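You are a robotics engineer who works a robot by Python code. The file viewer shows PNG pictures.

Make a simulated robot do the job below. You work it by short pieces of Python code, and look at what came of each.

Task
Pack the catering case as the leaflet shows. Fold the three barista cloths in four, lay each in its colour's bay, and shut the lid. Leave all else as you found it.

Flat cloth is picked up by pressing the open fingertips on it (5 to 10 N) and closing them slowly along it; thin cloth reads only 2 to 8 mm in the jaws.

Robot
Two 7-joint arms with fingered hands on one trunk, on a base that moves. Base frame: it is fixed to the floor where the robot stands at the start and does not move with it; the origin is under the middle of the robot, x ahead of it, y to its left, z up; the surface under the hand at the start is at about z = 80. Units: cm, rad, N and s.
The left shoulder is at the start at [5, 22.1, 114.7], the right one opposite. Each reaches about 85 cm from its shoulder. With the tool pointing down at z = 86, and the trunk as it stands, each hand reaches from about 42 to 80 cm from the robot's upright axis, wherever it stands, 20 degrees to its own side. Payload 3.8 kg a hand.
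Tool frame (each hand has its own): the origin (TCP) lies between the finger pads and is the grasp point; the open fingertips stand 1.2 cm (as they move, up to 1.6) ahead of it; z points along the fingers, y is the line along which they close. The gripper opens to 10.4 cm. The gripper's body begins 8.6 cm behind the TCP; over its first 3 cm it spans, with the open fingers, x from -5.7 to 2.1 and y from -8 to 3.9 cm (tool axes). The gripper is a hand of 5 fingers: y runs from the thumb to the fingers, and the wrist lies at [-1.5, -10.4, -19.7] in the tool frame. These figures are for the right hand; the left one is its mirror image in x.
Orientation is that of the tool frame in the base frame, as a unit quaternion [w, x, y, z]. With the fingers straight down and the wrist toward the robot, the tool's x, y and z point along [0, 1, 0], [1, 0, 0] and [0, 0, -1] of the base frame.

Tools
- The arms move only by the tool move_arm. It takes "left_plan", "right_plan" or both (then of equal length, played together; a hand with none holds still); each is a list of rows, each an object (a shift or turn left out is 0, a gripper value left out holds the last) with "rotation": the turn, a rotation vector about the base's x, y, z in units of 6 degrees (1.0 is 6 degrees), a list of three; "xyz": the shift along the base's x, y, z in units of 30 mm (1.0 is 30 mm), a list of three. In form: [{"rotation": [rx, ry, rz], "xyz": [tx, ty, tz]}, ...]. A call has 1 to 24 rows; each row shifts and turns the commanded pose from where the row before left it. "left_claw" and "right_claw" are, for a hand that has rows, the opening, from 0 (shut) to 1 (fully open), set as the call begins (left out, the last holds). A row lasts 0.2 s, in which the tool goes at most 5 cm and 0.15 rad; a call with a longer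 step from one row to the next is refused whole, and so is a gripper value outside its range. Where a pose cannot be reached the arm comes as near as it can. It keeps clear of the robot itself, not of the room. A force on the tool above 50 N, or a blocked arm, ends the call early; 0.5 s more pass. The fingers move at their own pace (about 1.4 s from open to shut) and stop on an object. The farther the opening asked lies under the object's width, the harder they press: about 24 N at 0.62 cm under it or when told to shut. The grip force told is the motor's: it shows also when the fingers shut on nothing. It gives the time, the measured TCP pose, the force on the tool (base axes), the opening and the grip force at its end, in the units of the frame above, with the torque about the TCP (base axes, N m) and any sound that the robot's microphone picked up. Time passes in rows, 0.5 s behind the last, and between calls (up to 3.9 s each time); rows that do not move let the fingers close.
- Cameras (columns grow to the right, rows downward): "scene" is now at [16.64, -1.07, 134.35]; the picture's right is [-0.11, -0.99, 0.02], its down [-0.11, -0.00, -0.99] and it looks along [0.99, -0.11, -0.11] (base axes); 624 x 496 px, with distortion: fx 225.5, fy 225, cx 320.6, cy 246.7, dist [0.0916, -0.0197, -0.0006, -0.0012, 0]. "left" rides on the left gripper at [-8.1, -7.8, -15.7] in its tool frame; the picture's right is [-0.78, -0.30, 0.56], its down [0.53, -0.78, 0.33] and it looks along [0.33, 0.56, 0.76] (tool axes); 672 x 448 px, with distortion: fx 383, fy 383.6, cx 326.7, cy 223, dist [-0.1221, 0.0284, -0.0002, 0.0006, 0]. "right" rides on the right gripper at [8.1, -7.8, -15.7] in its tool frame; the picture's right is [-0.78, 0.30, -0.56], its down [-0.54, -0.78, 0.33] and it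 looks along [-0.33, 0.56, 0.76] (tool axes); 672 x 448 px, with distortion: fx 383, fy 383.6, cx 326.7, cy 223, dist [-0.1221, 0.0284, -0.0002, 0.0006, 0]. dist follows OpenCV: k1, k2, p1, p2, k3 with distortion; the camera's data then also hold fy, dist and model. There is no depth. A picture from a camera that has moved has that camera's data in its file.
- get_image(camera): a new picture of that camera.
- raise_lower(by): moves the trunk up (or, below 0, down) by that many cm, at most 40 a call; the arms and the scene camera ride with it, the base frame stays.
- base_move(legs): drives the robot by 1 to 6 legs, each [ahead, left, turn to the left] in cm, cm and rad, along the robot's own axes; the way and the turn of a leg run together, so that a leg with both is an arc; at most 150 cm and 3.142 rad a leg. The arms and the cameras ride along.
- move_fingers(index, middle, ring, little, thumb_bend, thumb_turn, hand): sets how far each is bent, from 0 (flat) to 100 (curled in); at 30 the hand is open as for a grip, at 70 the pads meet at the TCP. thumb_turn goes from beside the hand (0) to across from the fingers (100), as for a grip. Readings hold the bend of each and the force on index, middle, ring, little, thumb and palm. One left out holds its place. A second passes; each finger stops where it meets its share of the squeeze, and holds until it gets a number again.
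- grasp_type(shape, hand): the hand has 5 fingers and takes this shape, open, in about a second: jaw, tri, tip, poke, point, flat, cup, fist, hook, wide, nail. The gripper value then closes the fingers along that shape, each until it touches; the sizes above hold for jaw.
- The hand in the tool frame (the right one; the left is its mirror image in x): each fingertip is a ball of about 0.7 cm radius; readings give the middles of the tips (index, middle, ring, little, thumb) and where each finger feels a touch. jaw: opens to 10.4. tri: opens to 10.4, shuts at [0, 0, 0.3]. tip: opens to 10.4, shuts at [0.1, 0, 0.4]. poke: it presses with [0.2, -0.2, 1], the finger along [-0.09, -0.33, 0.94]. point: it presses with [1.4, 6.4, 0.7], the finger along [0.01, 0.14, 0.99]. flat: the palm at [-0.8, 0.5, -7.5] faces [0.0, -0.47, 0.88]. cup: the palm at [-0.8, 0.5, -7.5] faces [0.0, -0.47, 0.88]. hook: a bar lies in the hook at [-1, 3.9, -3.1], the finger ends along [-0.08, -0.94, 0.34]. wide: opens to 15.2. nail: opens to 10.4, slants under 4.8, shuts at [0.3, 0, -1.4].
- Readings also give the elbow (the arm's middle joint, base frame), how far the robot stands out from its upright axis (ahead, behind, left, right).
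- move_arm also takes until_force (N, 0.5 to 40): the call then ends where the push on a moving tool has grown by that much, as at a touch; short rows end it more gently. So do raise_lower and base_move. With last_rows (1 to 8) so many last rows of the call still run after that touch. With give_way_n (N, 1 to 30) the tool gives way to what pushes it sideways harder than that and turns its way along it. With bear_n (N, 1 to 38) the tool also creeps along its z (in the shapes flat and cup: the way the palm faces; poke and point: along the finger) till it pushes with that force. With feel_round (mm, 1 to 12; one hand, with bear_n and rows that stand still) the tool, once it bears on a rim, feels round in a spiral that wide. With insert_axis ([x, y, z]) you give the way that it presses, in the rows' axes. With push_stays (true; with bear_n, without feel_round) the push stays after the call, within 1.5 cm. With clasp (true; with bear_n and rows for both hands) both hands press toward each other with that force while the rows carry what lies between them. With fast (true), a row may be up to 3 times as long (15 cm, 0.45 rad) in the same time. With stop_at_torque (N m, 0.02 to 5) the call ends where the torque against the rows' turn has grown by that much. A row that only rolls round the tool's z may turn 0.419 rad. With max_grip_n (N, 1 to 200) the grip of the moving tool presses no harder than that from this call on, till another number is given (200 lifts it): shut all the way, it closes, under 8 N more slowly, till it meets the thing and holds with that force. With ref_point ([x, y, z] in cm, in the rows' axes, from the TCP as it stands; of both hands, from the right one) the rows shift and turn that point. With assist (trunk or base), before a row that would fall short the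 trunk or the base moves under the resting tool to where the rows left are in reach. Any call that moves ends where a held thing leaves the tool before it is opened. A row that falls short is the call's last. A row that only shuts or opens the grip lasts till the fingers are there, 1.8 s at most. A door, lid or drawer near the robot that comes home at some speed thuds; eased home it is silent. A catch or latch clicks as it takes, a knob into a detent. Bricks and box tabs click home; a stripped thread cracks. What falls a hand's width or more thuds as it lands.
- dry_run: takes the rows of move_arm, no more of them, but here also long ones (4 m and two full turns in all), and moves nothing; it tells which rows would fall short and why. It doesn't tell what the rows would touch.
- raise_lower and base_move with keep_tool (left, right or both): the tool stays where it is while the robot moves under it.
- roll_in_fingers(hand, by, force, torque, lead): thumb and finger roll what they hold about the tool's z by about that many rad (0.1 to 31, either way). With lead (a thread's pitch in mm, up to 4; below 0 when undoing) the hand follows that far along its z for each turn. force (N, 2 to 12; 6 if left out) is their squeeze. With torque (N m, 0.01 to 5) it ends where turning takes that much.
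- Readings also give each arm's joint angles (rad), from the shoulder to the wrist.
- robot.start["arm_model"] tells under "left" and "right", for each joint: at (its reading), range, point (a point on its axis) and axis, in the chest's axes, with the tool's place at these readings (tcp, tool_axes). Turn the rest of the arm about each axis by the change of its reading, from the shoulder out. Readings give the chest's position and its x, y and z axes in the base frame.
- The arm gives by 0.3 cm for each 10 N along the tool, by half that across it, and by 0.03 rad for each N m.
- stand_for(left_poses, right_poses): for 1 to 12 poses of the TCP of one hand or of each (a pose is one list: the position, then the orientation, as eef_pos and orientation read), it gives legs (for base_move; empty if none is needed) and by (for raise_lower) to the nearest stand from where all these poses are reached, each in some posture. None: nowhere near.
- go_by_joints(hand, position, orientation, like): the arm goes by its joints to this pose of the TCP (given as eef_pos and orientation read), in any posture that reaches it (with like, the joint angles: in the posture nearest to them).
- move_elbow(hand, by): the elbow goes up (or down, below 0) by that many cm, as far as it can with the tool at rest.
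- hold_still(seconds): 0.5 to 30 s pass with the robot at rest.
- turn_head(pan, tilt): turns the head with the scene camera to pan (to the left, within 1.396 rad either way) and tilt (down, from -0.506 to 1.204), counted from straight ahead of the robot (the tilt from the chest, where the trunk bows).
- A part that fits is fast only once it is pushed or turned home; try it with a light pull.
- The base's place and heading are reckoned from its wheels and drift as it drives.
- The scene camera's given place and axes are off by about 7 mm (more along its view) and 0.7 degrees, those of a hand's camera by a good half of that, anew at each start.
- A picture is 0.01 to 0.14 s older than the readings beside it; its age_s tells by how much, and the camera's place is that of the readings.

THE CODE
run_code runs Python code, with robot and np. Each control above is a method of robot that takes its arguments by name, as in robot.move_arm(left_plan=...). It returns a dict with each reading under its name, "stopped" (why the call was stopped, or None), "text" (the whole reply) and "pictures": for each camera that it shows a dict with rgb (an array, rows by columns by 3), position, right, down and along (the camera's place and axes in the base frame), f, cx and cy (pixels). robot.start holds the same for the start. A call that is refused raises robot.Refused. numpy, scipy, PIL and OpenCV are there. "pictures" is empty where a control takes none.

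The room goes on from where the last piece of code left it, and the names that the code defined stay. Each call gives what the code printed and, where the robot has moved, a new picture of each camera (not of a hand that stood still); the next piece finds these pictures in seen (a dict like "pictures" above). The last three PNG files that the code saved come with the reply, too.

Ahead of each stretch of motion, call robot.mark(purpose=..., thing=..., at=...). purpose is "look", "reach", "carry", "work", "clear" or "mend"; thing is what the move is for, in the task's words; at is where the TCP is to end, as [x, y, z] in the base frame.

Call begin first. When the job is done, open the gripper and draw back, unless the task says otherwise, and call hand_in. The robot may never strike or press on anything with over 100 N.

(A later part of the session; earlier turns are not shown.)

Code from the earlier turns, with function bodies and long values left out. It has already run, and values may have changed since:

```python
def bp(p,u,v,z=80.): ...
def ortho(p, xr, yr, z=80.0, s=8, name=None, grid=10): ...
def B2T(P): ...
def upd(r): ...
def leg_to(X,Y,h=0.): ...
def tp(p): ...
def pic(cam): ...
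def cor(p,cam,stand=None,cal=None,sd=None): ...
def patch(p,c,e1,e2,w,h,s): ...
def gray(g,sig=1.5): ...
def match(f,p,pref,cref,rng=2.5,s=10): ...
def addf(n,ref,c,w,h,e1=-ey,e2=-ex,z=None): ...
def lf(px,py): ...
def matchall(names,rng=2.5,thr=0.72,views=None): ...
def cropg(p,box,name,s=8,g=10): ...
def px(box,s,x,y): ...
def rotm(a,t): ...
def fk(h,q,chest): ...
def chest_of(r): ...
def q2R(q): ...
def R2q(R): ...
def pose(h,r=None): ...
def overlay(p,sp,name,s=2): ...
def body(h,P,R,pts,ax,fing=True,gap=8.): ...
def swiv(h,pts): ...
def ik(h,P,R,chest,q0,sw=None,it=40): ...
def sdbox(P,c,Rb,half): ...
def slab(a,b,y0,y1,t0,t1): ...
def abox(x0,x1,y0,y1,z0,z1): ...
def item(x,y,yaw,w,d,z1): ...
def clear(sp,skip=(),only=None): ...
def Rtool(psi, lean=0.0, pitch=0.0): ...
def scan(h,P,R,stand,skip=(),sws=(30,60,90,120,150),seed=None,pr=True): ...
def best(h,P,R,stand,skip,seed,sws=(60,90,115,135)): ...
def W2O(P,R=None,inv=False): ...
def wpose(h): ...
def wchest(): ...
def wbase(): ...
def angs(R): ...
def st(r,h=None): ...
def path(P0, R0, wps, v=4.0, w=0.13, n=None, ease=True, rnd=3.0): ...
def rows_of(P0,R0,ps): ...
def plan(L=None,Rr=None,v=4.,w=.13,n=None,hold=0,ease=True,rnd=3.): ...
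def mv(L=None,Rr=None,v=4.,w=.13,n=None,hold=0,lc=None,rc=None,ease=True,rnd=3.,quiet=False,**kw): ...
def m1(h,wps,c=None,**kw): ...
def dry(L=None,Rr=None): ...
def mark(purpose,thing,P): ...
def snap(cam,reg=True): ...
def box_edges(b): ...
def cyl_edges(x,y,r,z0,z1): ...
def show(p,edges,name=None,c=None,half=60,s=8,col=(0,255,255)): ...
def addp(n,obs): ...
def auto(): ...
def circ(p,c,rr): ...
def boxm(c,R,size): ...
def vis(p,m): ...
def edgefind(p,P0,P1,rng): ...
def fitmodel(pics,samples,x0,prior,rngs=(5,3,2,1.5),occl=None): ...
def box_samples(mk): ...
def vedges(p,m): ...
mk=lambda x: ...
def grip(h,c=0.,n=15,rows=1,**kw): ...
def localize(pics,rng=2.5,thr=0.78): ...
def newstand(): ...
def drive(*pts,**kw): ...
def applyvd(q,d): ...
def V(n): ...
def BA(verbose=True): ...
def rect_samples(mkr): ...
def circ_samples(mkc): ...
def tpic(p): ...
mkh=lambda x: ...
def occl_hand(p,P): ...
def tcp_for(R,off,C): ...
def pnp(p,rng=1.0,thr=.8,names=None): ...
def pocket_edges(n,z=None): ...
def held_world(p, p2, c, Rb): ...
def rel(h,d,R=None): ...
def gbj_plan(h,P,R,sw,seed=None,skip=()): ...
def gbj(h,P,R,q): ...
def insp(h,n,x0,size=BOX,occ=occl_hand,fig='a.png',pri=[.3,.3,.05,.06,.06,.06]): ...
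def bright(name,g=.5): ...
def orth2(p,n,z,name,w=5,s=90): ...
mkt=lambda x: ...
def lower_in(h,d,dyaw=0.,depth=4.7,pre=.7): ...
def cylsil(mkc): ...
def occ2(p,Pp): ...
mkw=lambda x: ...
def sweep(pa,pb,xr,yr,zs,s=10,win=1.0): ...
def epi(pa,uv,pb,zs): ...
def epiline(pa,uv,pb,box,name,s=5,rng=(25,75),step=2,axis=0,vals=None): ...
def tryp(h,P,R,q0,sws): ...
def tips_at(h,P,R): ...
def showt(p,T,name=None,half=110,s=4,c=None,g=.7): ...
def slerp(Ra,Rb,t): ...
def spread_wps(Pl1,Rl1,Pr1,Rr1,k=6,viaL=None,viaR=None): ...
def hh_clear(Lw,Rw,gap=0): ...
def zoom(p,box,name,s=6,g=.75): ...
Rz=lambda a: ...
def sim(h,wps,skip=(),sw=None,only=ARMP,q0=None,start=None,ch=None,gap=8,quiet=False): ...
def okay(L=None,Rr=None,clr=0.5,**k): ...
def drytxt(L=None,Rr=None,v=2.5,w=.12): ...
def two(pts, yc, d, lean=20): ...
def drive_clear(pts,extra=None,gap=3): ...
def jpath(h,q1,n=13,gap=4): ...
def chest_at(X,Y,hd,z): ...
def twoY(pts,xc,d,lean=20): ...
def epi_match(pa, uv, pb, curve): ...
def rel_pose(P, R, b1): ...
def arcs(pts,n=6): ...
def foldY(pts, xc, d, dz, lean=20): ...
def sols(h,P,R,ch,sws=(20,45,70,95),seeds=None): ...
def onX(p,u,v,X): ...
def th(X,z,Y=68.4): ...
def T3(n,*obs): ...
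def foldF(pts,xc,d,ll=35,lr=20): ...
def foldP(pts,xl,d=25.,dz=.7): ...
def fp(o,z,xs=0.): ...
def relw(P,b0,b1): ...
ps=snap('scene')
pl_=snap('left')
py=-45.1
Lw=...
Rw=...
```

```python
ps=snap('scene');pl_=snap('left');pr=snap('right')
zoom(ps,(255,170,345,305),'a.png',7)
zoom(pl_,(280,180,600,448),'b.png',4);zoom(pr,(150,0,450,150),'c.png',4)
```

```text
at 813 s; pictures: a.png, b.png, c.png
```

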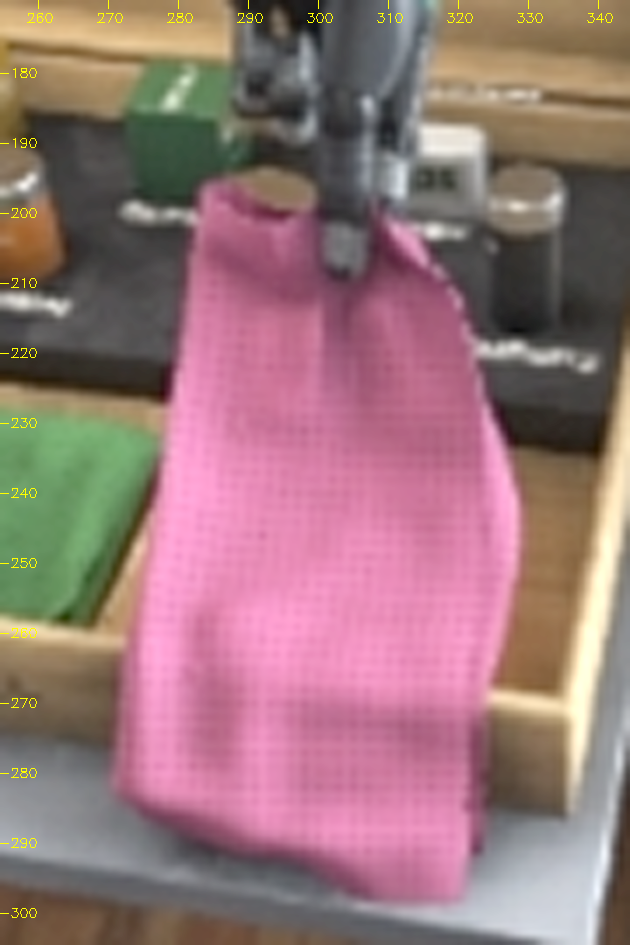

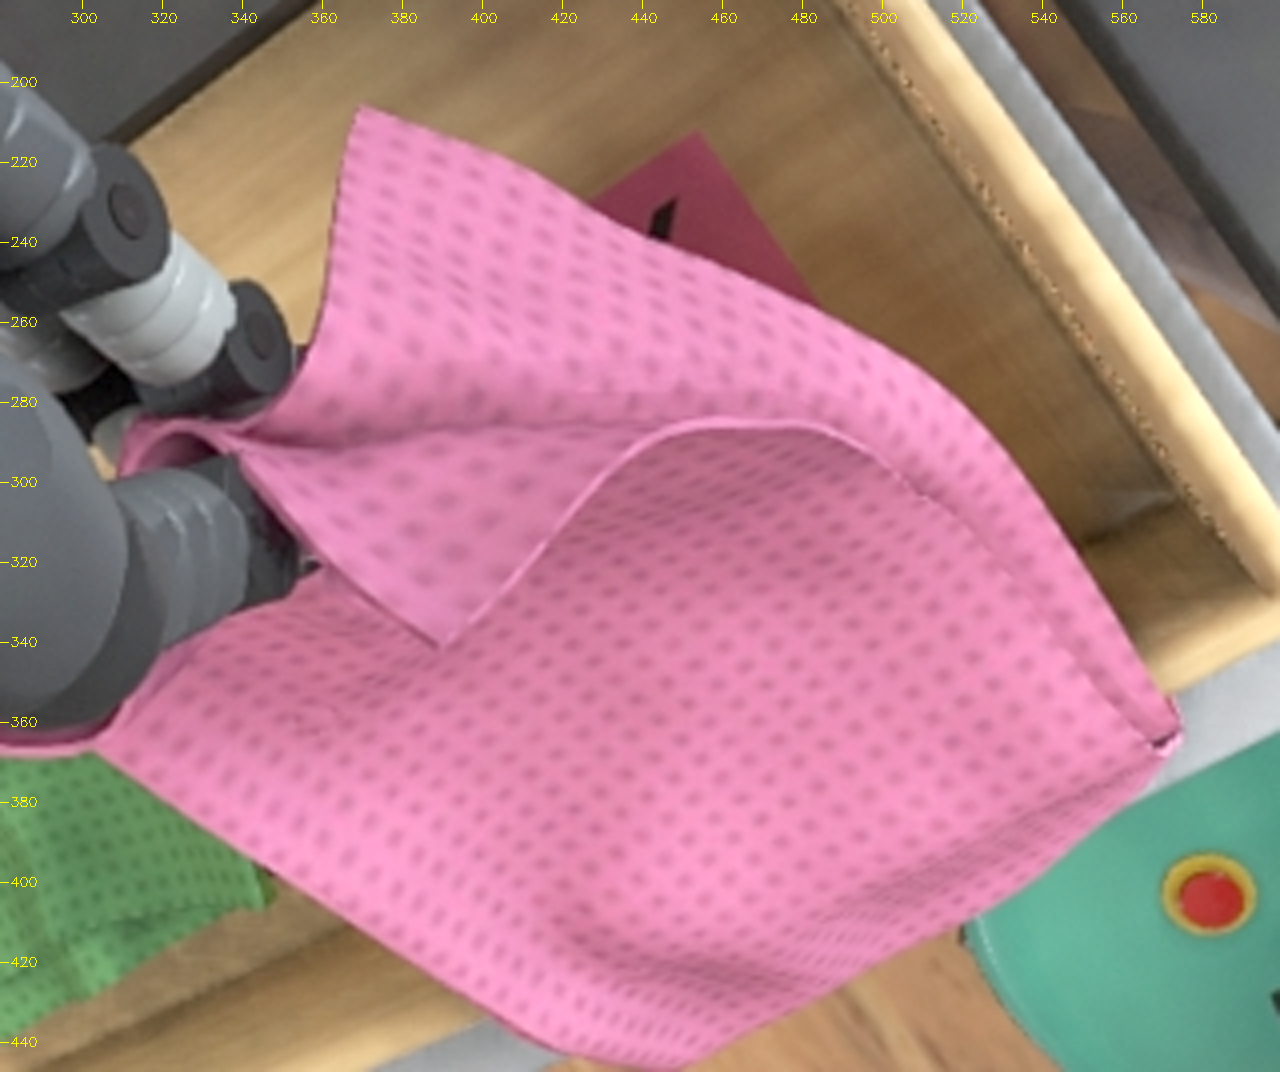

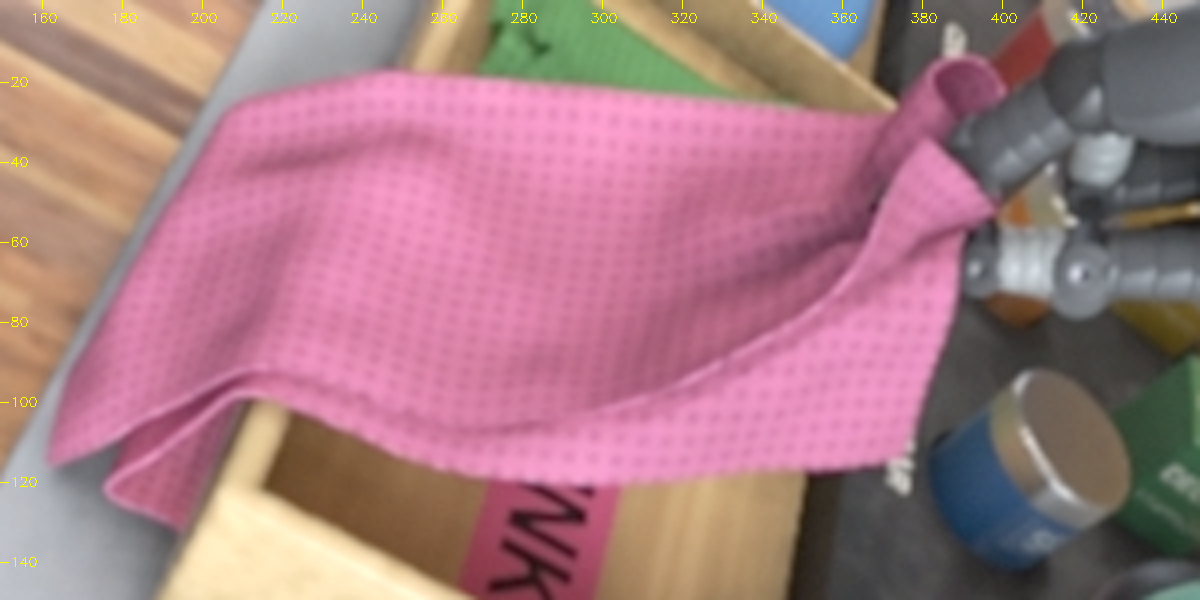

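```python
T3('inner',(pl_,390,341),(pr,382,35));T3('outer',(pl_,370,206),(pr,374,115))
T3('tail in',(ps,320,298),(pr,162,116))
Lw=[(np.array([62,py,95.5]),Rtool(0,0,-20)),(np.array([66,py,95.3]),Rtool(0,0,-10))]
if okay(Lw,None):
    mv(L=Lw,v=1.3,w=.08,hold=2)
```

```text
inner [ 55.5 -47.8 100. ] [[-0.1, 1.7], [0.3, 0.7]]
outer [ 61.2 -48.3  92.2] [[0.1, 1.9], [0.6, 0.8]]
tail in [ 41.6 -52.9  80.1] [[0.2, 0.3], [0.8, -0.4]]
sim left worst (7.7, 'hand', 'stir', array([ 64.4, -45.1,  95.4])) err 0.0 margin 0.42 min|q6| 0.89 q [ 1.89  0.38 -2.15  0.97  1.77 -0.89  0.59] sw 120
t 815.1 stopped: None | base [ -1.64 -62.37   0.01] chest [ -2.2 -62.5 119.7]
  left [ 65.86 -44.93  95.25] [  0.2   0.2 -10.2] F [-0.5 -0.5  0.3] gap 0.01 grip 8.8 ff [0.0, 0.0, 0.0, 0.0, 0.0, 0.0] 
     q [ 1.89  0.39 -2.15  0.98  1.77 -0.89  0.6 ] sw 121 clr (7.8, 'hand', 'stir')
  > left joints allow a turn about the tool's z of: [0.873, -0.873]
  > stops so far: 1
at 815 s; pictures: scene, left
```

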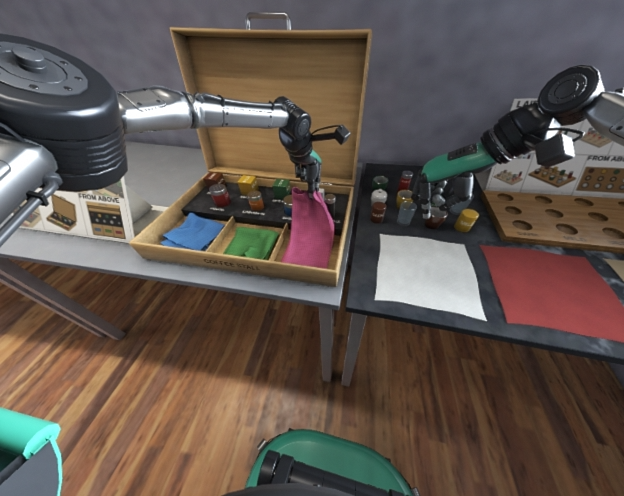

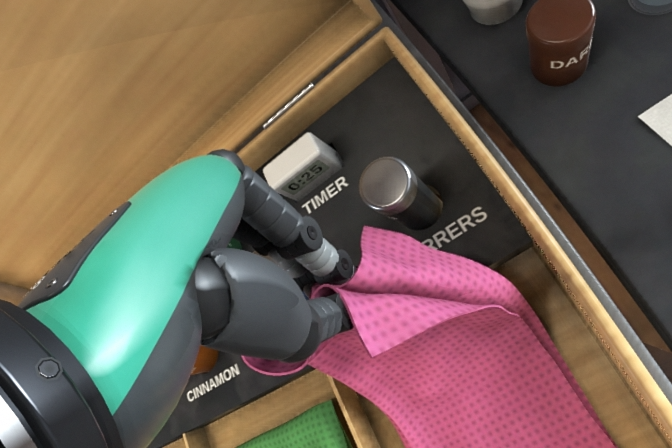

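```python
ps=snap('scene');pl_=snap('left');pr=snap('right')
zoom(ps,(265,170,355,290),'a.png',8)
zoom(pr,(180,0,480,200),'c.png',4)
ortho(pr,(40,80),(-62,-30),81.4,20,'o1.png',5)
```

```text
at 816 s; pictures: a.png, c.png, o1.png
```

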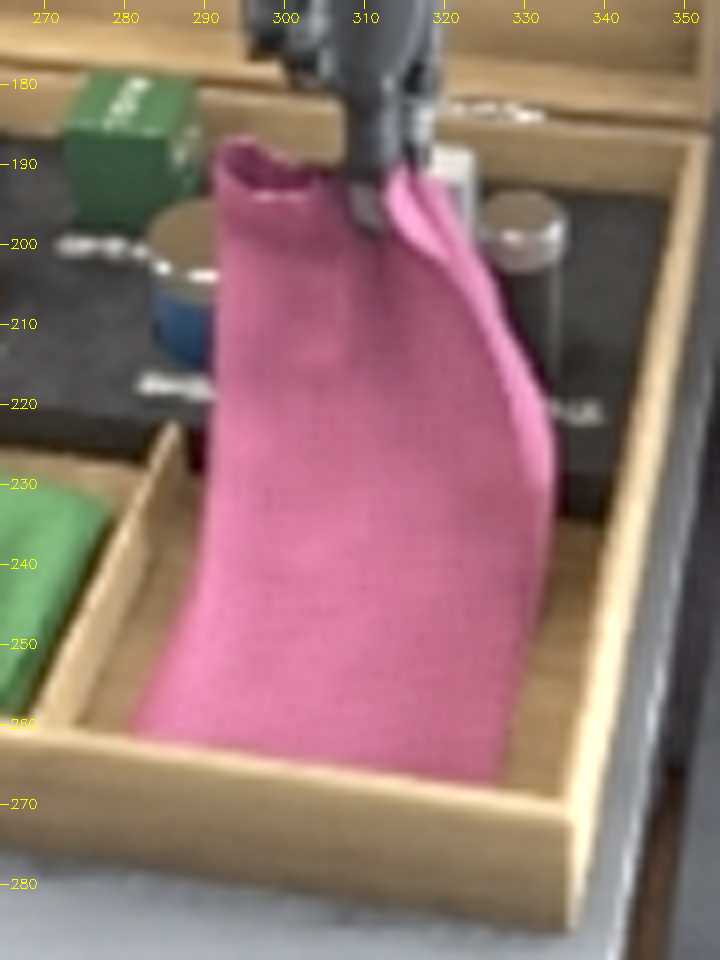

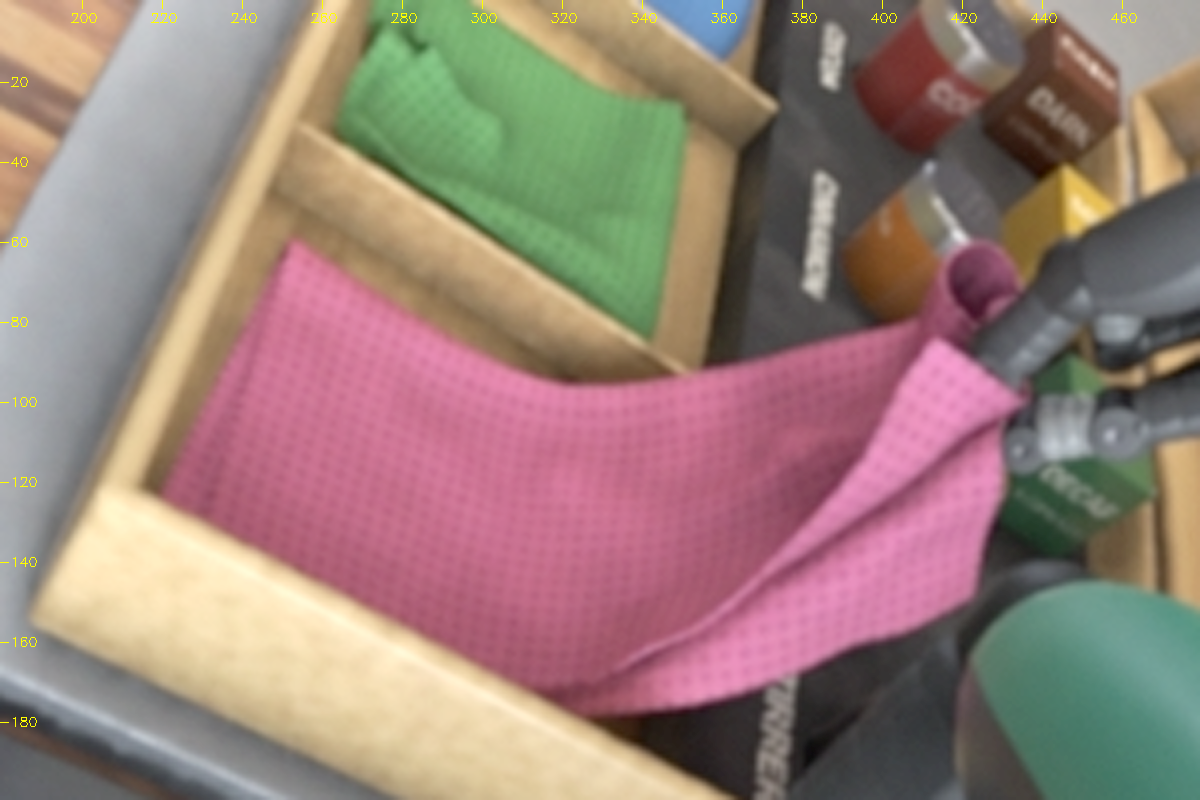

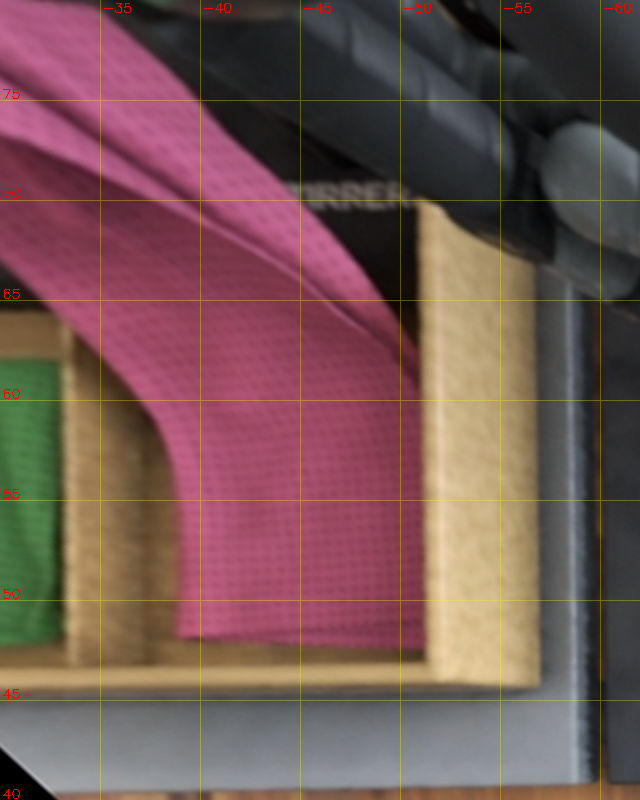

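```python
py=-45.0
Lw=[(np.array([64.6,py,93.2]),Rtool(0,0,-6)),(np.array([60.2,py,92.2]),Rtool(0,0,0)),(np.array([56.7,py,89.7]),Rtool(0,0,4))]
if okay(Lw,None):
    mv(L=Lw,v=1.3,w=.08,hold=2,rnd=1.5)
```

```text
sim left worst (6.7, 'hand', 'stir', array([ 63.3, -45. ,  92.9])) err 0.01 margin 0.13 min|q6| 0.63 q [ 2.08  0.62 -2.44  1.74  0.91 -0.66  1.56] sw 127
t 818.6 stopped: None | base [ -1.64 -62.37   0.01] chest [ -2.  -62.5 120. ]
  left [ 56.68 -45.06  89.71] [ 0.4 -0.1  4.2] F [-0.7  0.2 -0.5] gap 0.01 grip 9.0 ff [0.1, 0.0, 0.0, 0.0, 0.0, 0.0] 
     q [ 1.85  0.76 -2.13  1.74  0.84 -0.82  1.39] sw 111 clr (9.9, 'hand', 'sugar')
  > left joints allow a turn about the tool's z of: [0.524, -2.269]
  > stops so far: 1
at 819 s; pictures: scene, left
```

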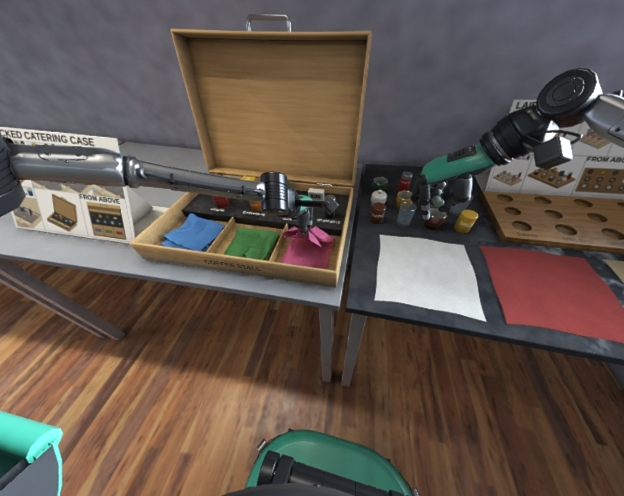

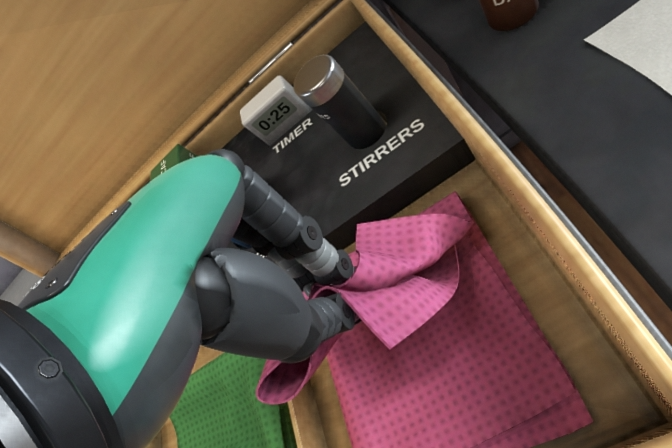

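```python
ps=snap('scene');pl_=snap('left');pr=snap('right')
zoom(pl_,(240,170,610,448),'a.png',3.5)
zoom(pr,(180,0,480,200),'c.png',4)
ortho(pl_,(40,72),(-60,-32),81.4,24,'o1.png',5)
```

```text
at 819 s; pictures: a.png, c.png, o1.png
```

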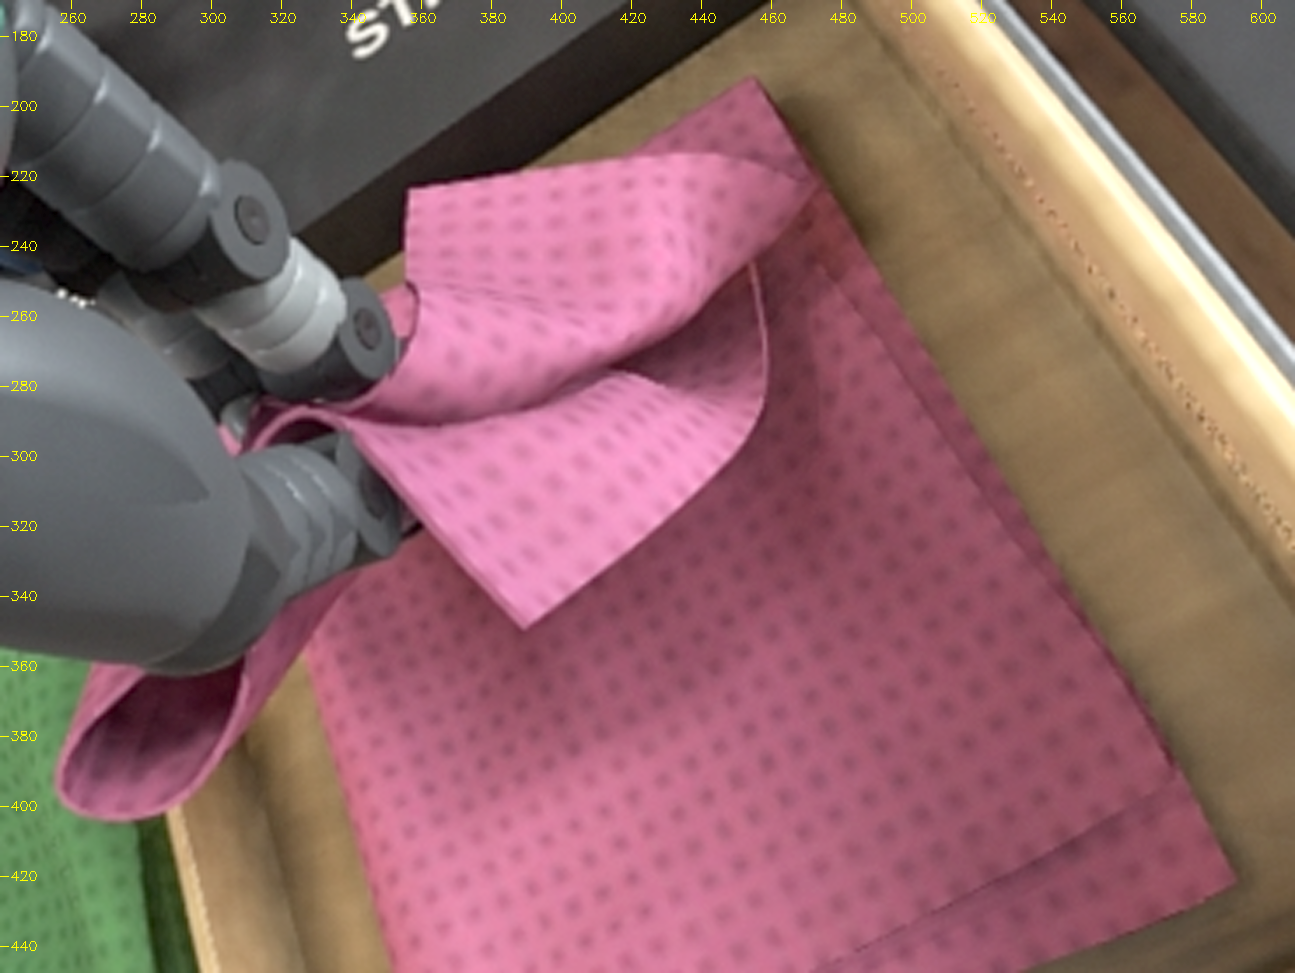

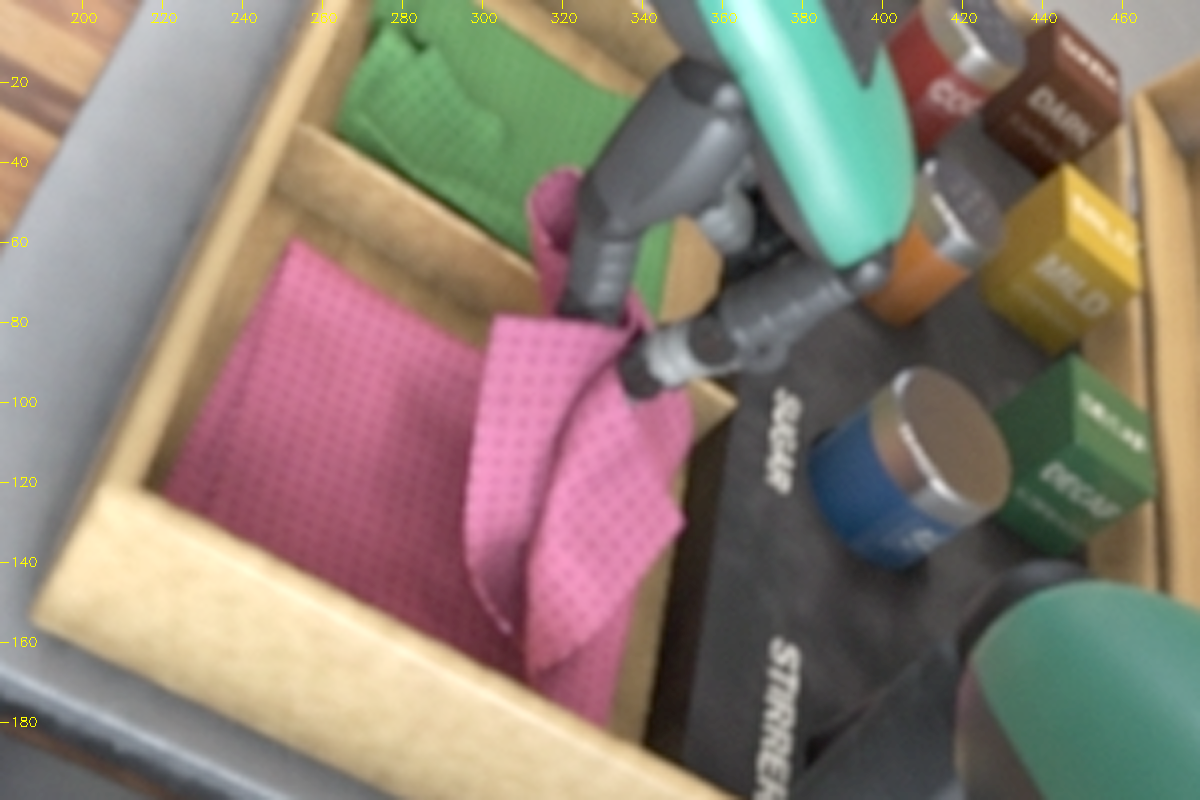

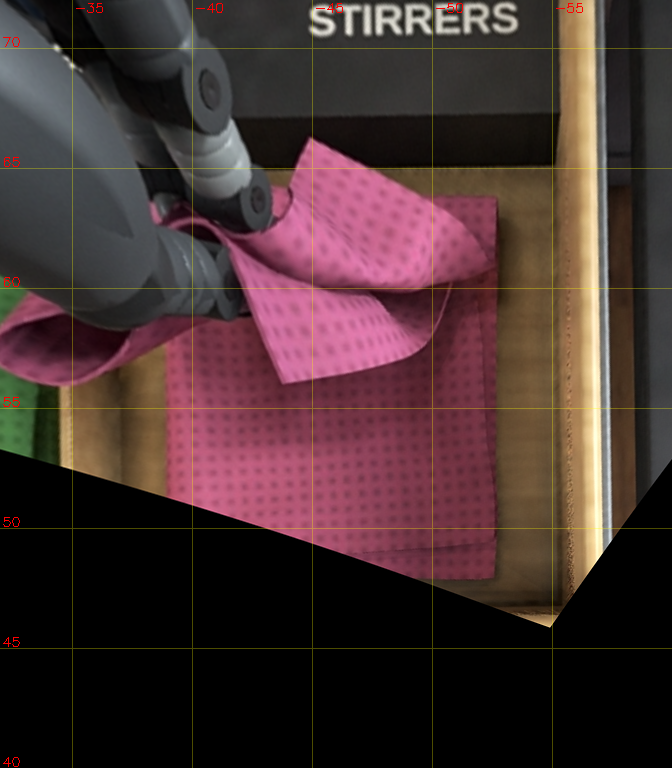

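```python
T3('inner',(pl_,390,349),(pr,303,78.5));T3('outer',(pl_,357,223),(pr,350.5,130))
T3('outer hem knee',(pl_,472,220),(pr,313,168))
T3('loop',(pl_,262,400),(pr,320,42))
print(wpose('left')[0])
```

```text
inner [ 52.8 -47.6  90.5] [[2.1, 3.9], [1.5, 0.4]]
outer [ 61.3 -47.3  87.6] [[1.7, 1.6], [1.1, -0.2]]
outer hem knee [ 59.1 -52.8  84.5] [[2.4, 3.0], [1.8, 0.2]]
loop [ 53.4 -40.3  90.4] [[0.9, 2.0], [0.8, 0.2]]
[ 56.68 -45.06  89.71]
at 819 s; pictures: none, as the robot has not moved
```

```python
py=-45.1
Lw=[(np.array([53.4,py,86.5]),Rtool(0,0,4)),(np.array([52.0,py,85.0]),Rtool(0,0,4))]
if okay(Lw,None,clr=0.2):
    mv(L=Lw,v=1.0,w=.08,hold=2,rnd=1.)
ps=snap('scene');pl_=snap('left');pr=snap('right')
zoom(pr,(180,0,480,200),'c.png',4)
ortho(pl_,(40,72),(-60,-32),82,24,'o1.png',5)
```

```text
sim left worst (4.6, 'hand', 'cF', array([ 52. , -45.1,  85. ])) err 0.0 margin 0.4 min|q6| 0.83 q [ 1.76  0.82 -2.16  1.87  0.63 -0.85  1.56] sw 110
t 821.2 stopped: None | base [ -1.64 -62.37   0.01] chest [ -2.  -62.5 120. ]
  left [ 52.05 -45.07  85.16] [-0.4  0.   3.9] F [-0.3  0.2 -0.2] gap 0.01 grip 9.1 ff [0.0, 0.0, 0.0, 0.0, 0.0, 0.0] 
     q [ 1.75  0.83 -2.14  1.87  0.64 -0.85  1.53] sw 109 clr (4.8, 'hand', 'cF')
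  > left joints allow a turn about the tool's z of: [0.524, -2.269]
  > stops so far: 1
at 821 s; pictures: scene, left, c.png, o1.png
```

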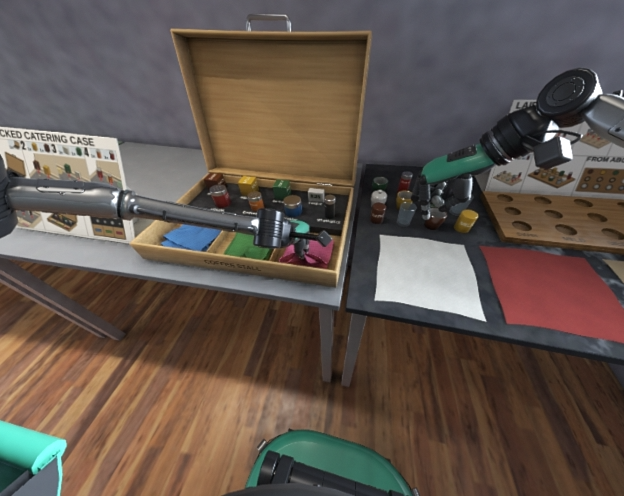

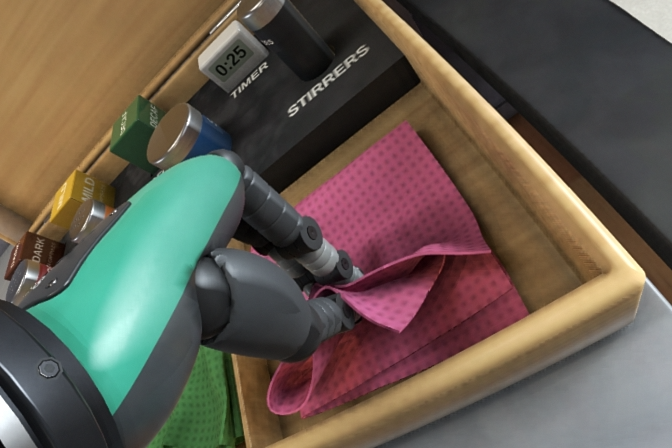

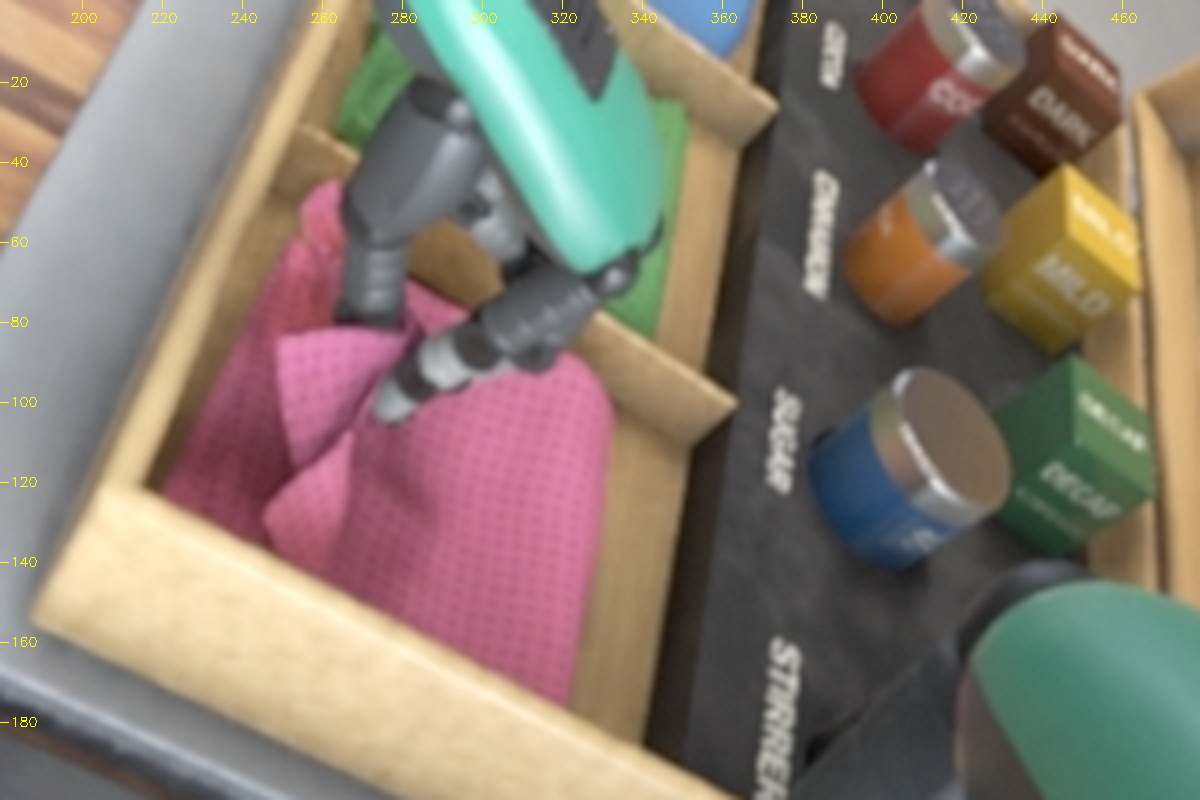

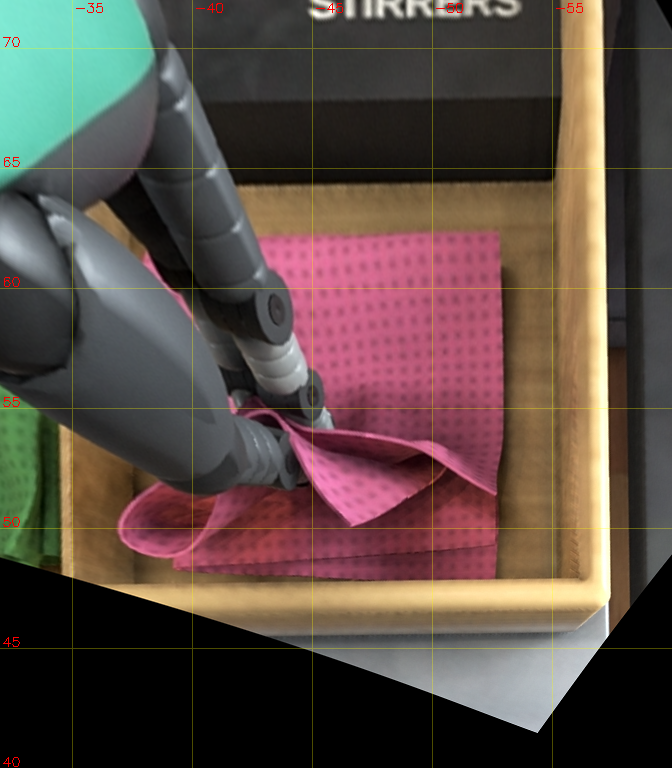

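```python
T3('inner',(pl_,401,333),(pr,249,84))
T3('knee',(pl_,443,258),(pr,253,117))
T3('loop',(pl_,278,414),(pr,262,45))
zoom(pl_,(250,200,560,430),'a.png',4)
print(bp(pl_,492,252,82.3),bp(pl_,492,252,83.3))
```

```text
inner [ 48.3 -48.3  86.4] [[2.2, 2.1], [1.1, -0.0]]
knee [ 50.4 -51.1  85.4] [[6.7, 5.3], [3.3, -0.3]]
loop [ 47.9 -40.8  85.7] [[0.2, 0.1], [0.1, -0.0]]
[ 51.18 -52.72  82.3 ] [ 50.75 -52.75  83.3 ]
at 821 s; pictures: a.png
```

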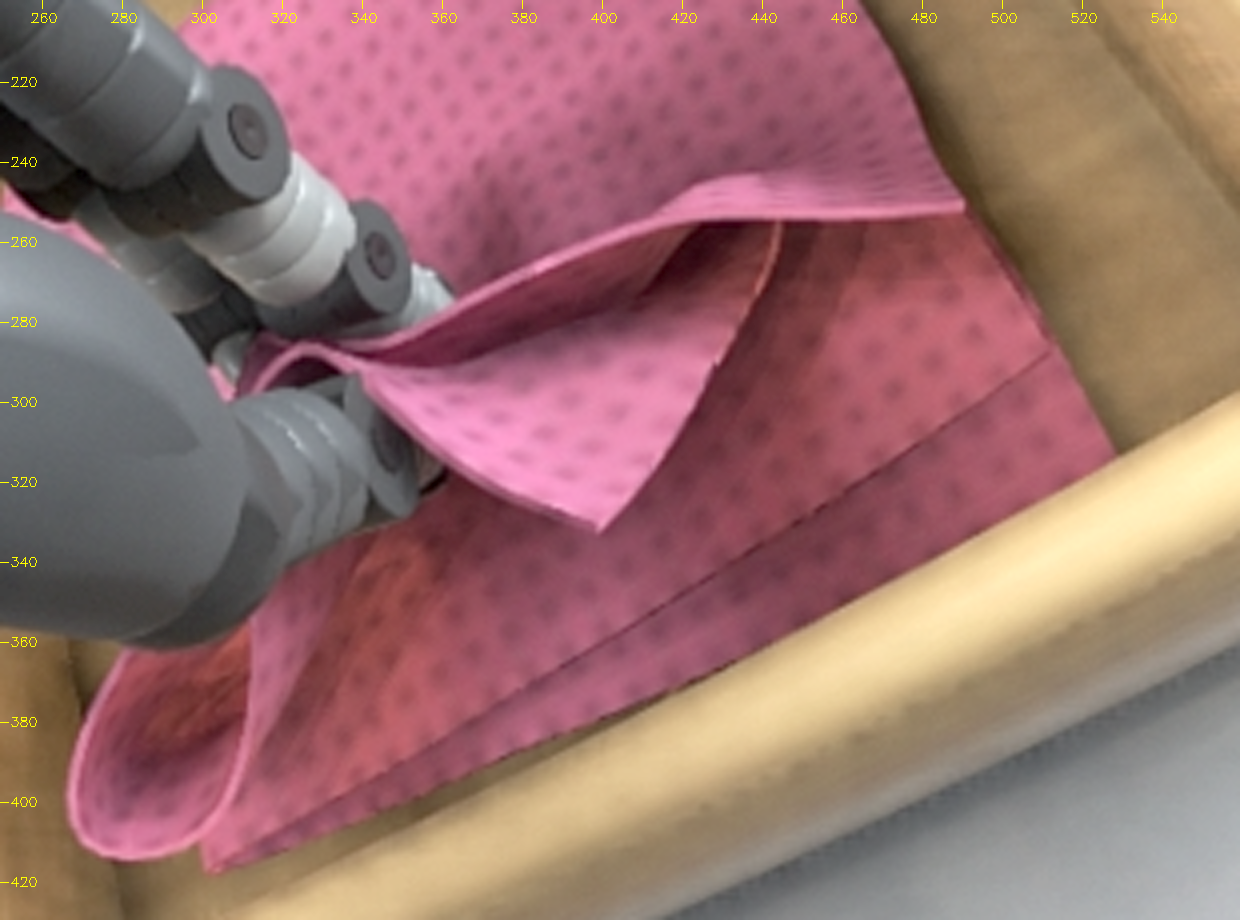

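```python
Lw=[(np.array([51.6,py-.1,83.4]),Rtool(0,0,4))]
if okay(Lw,None,clr=0.2):
    mv(L=Lw,v=0.8,hold=1,quiet=True,until_force=4)
    P,R=wpose('left')
    mark('clear','pink cloth',P+[0,0,10])
    mv(L=[(P+[0,0,.3],R)],n=3,lc=.28,quiet=True)
    Lw=[(P+[-.3,0,4],R),(P+[-1,0,11],R)]
    if okay(Lw,None,clr=0.2): mv(L=Lw,v=2.0,hold=1)
```

```text
sim left worst (3.0, 'hand', 'cF', array([ 51.6, -45.2,  83.4])) err 0.0 margin 0.42 min|q6| 0.85 q [ 1.71  0.82 -2.14  1.86  0.58 -0.85  1.58] sw 109
sim left worst (4.7, 'hand', 'cF', array([ 51.5, -45.1,  85.3])) err 0.0 margin 0.4 min|q6| 0.87 q [ 1.99  0.92 -2.12  2.04  0.87 -0.98  1.4 ] sw 107
t 825.8 stopped: None | base [ -1.64 -62.37   0.01] chest [ -2.  -62.5 119.6]
  left [ 50.7  -45.18  94.39] [0.2 0.  3.8] F [-0.1 -0.5  0.7] gap 2.93 grip 0.1 ff [0.1, 0.0, 0.0, 0.0, 0.1, 0.0] 
     q [ 2.    0.92 -2.12  2.04  0.88 -0.98  1.4 ] sw 108 clr (12.4, 'hand', 'cF')
  > left joints allow a turn about the tool's z of: [0.698, -2.094]
  > stops so far: 1
at 826 s; pictures: scene, left
```

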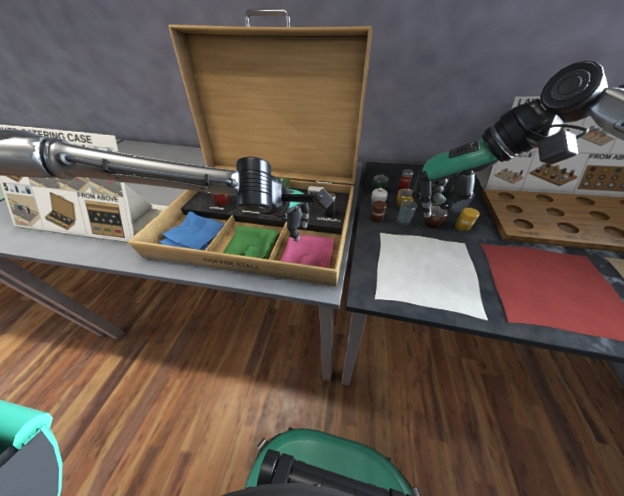

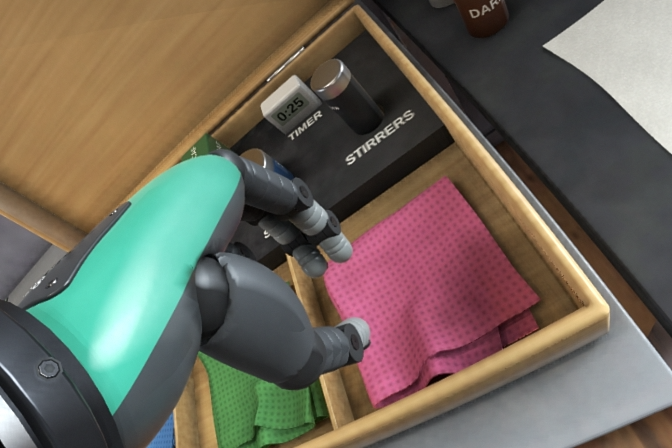

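```python
ps=snap('scene');pl_=snap('left');pr=snap('right')
zoom(pr,(180,0,400,200),'c.png',5)
zoom(pl_,(310,160,570,420),'a.png',4)
ortho(pl_,(40,72),(-60,-32),82,24,'o1.png',5)
```

```text
at 826 s; pictures: c.png, a.png, o1.png
```

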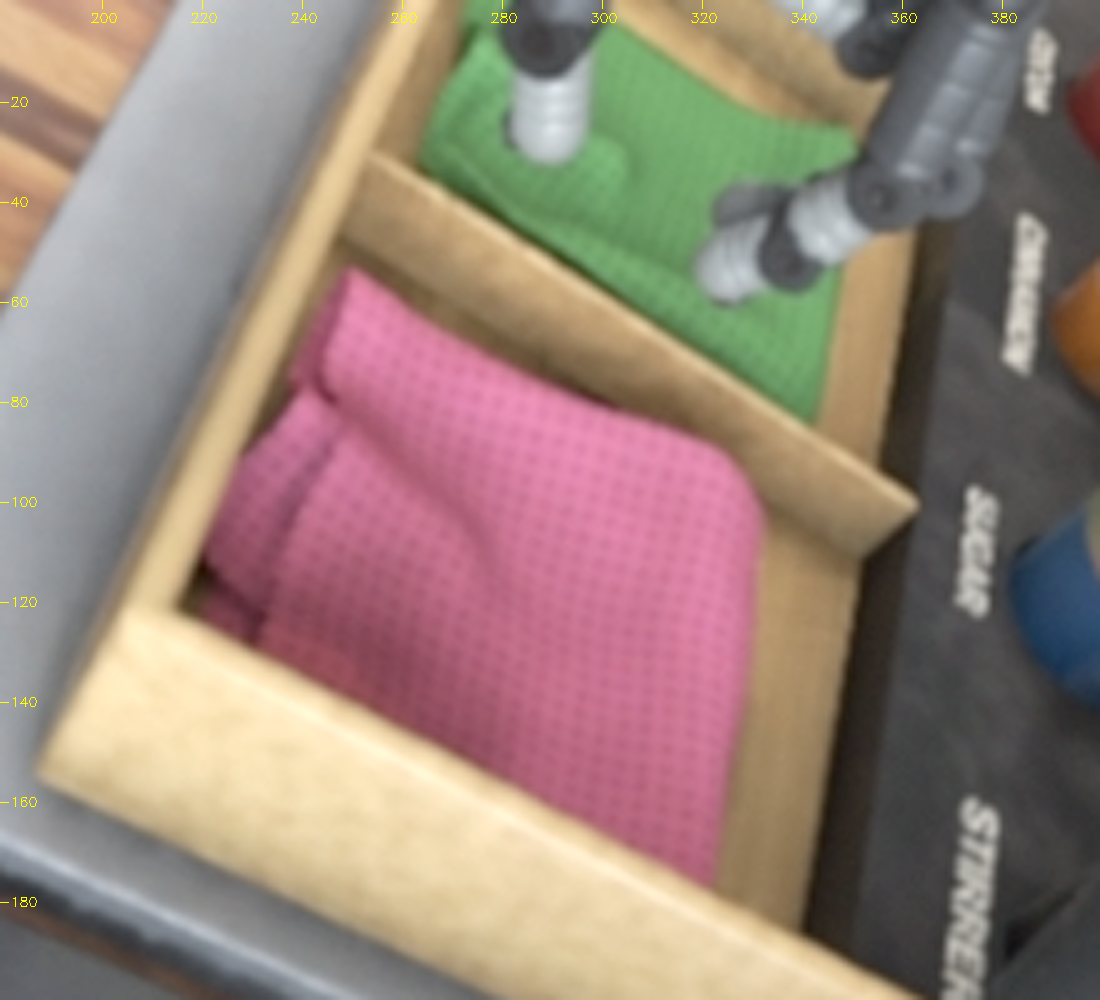

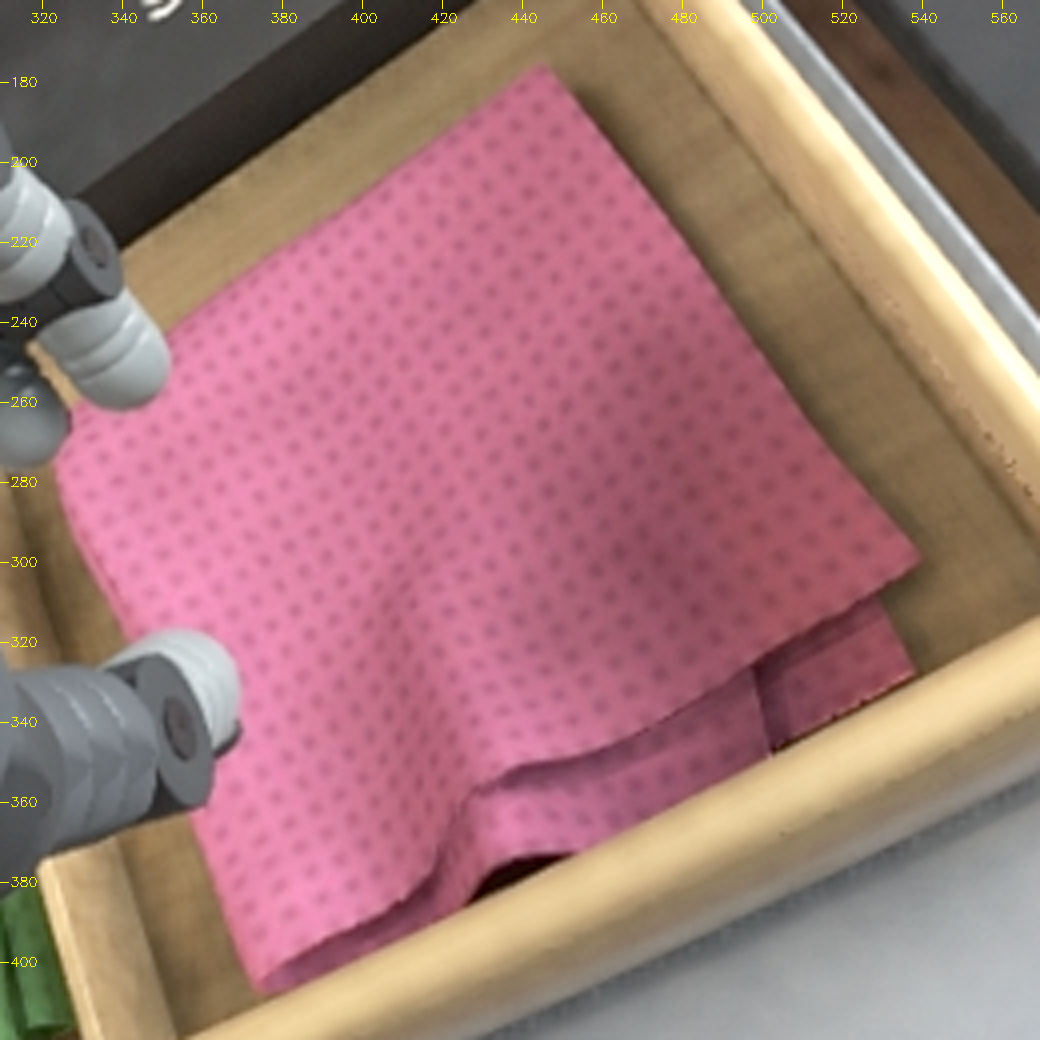

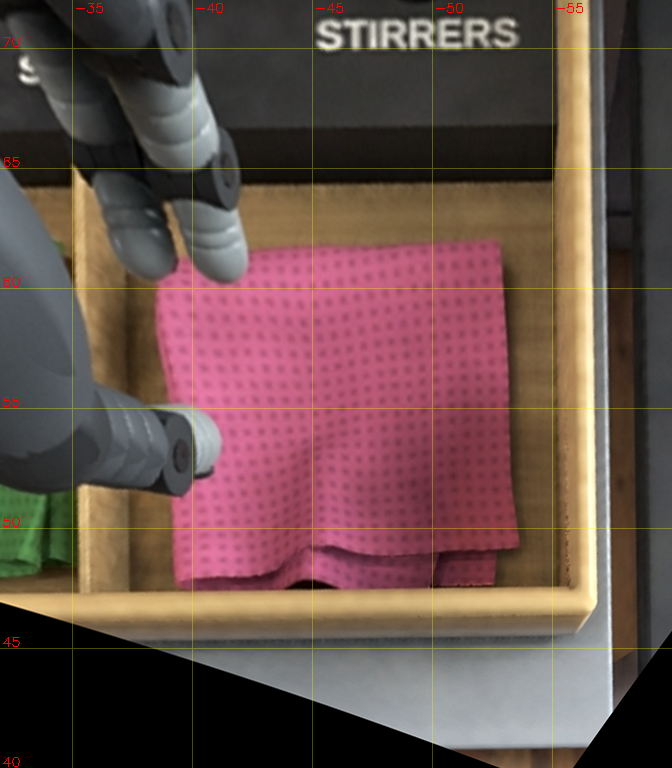

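```python
for z in (81.5,82,82.5): print(z,bp(pr,221,111,z),bp(pl_,503,349,z),bp(pl_,497,326,z),bp(pl_,540,299,z),bp(pl_,539,328,z))
T3('arch top outer',(pl_,432,355),(pr,246,84))
T3('arch top inner',(pl_,440,374),(pr,240,78))
T3('loop end',(pl_,375,408),(pr,249.5,53))
ortho(pr,(42,68),(-58,-16),82,24,'o1.png',2)
zoom(ps,(150,205,345,290),'a.png',7)
```

```text
81.5 [ 47.11 -49.52  81.5 ] [ 47.55 -49.85  81.5 ] [ 49.1  -50.24  81.5 ] [ 49.36 -53.64  81.5 ] [ 47.71 -52.59  81.5 ]
82 [ 47.06 -49.94  82.  ] [ 47.45 -49.91  82.  ] [ 48.98 -50.3   82.  ] [ 49.23 -53.64  82.  ] [ 47.61 -52.61  82.  ]
82.5 [ 47.02 -50.37  82.5 ] [ 47.36 -49.98  82.5 ] [ 48.85 -50.36  82.5 ] [ 49.1  -53.64  82.5 ] [ 47.51 -52.63  82.5 ]
arch top outer [ 48.5 -45.8  83.8] [[2.4, 3.1], [2.2, 0.4]]
arch top inner [ 47.3 -45.8  84. ] [[0.2, 0.3], [0.2, 0.1]]
loop end [ 47.3 -39.9  82.9] [[0.3, 0.5], [0.4, 0.1]]
at 826 s; pictures: o1.png, a.png
```

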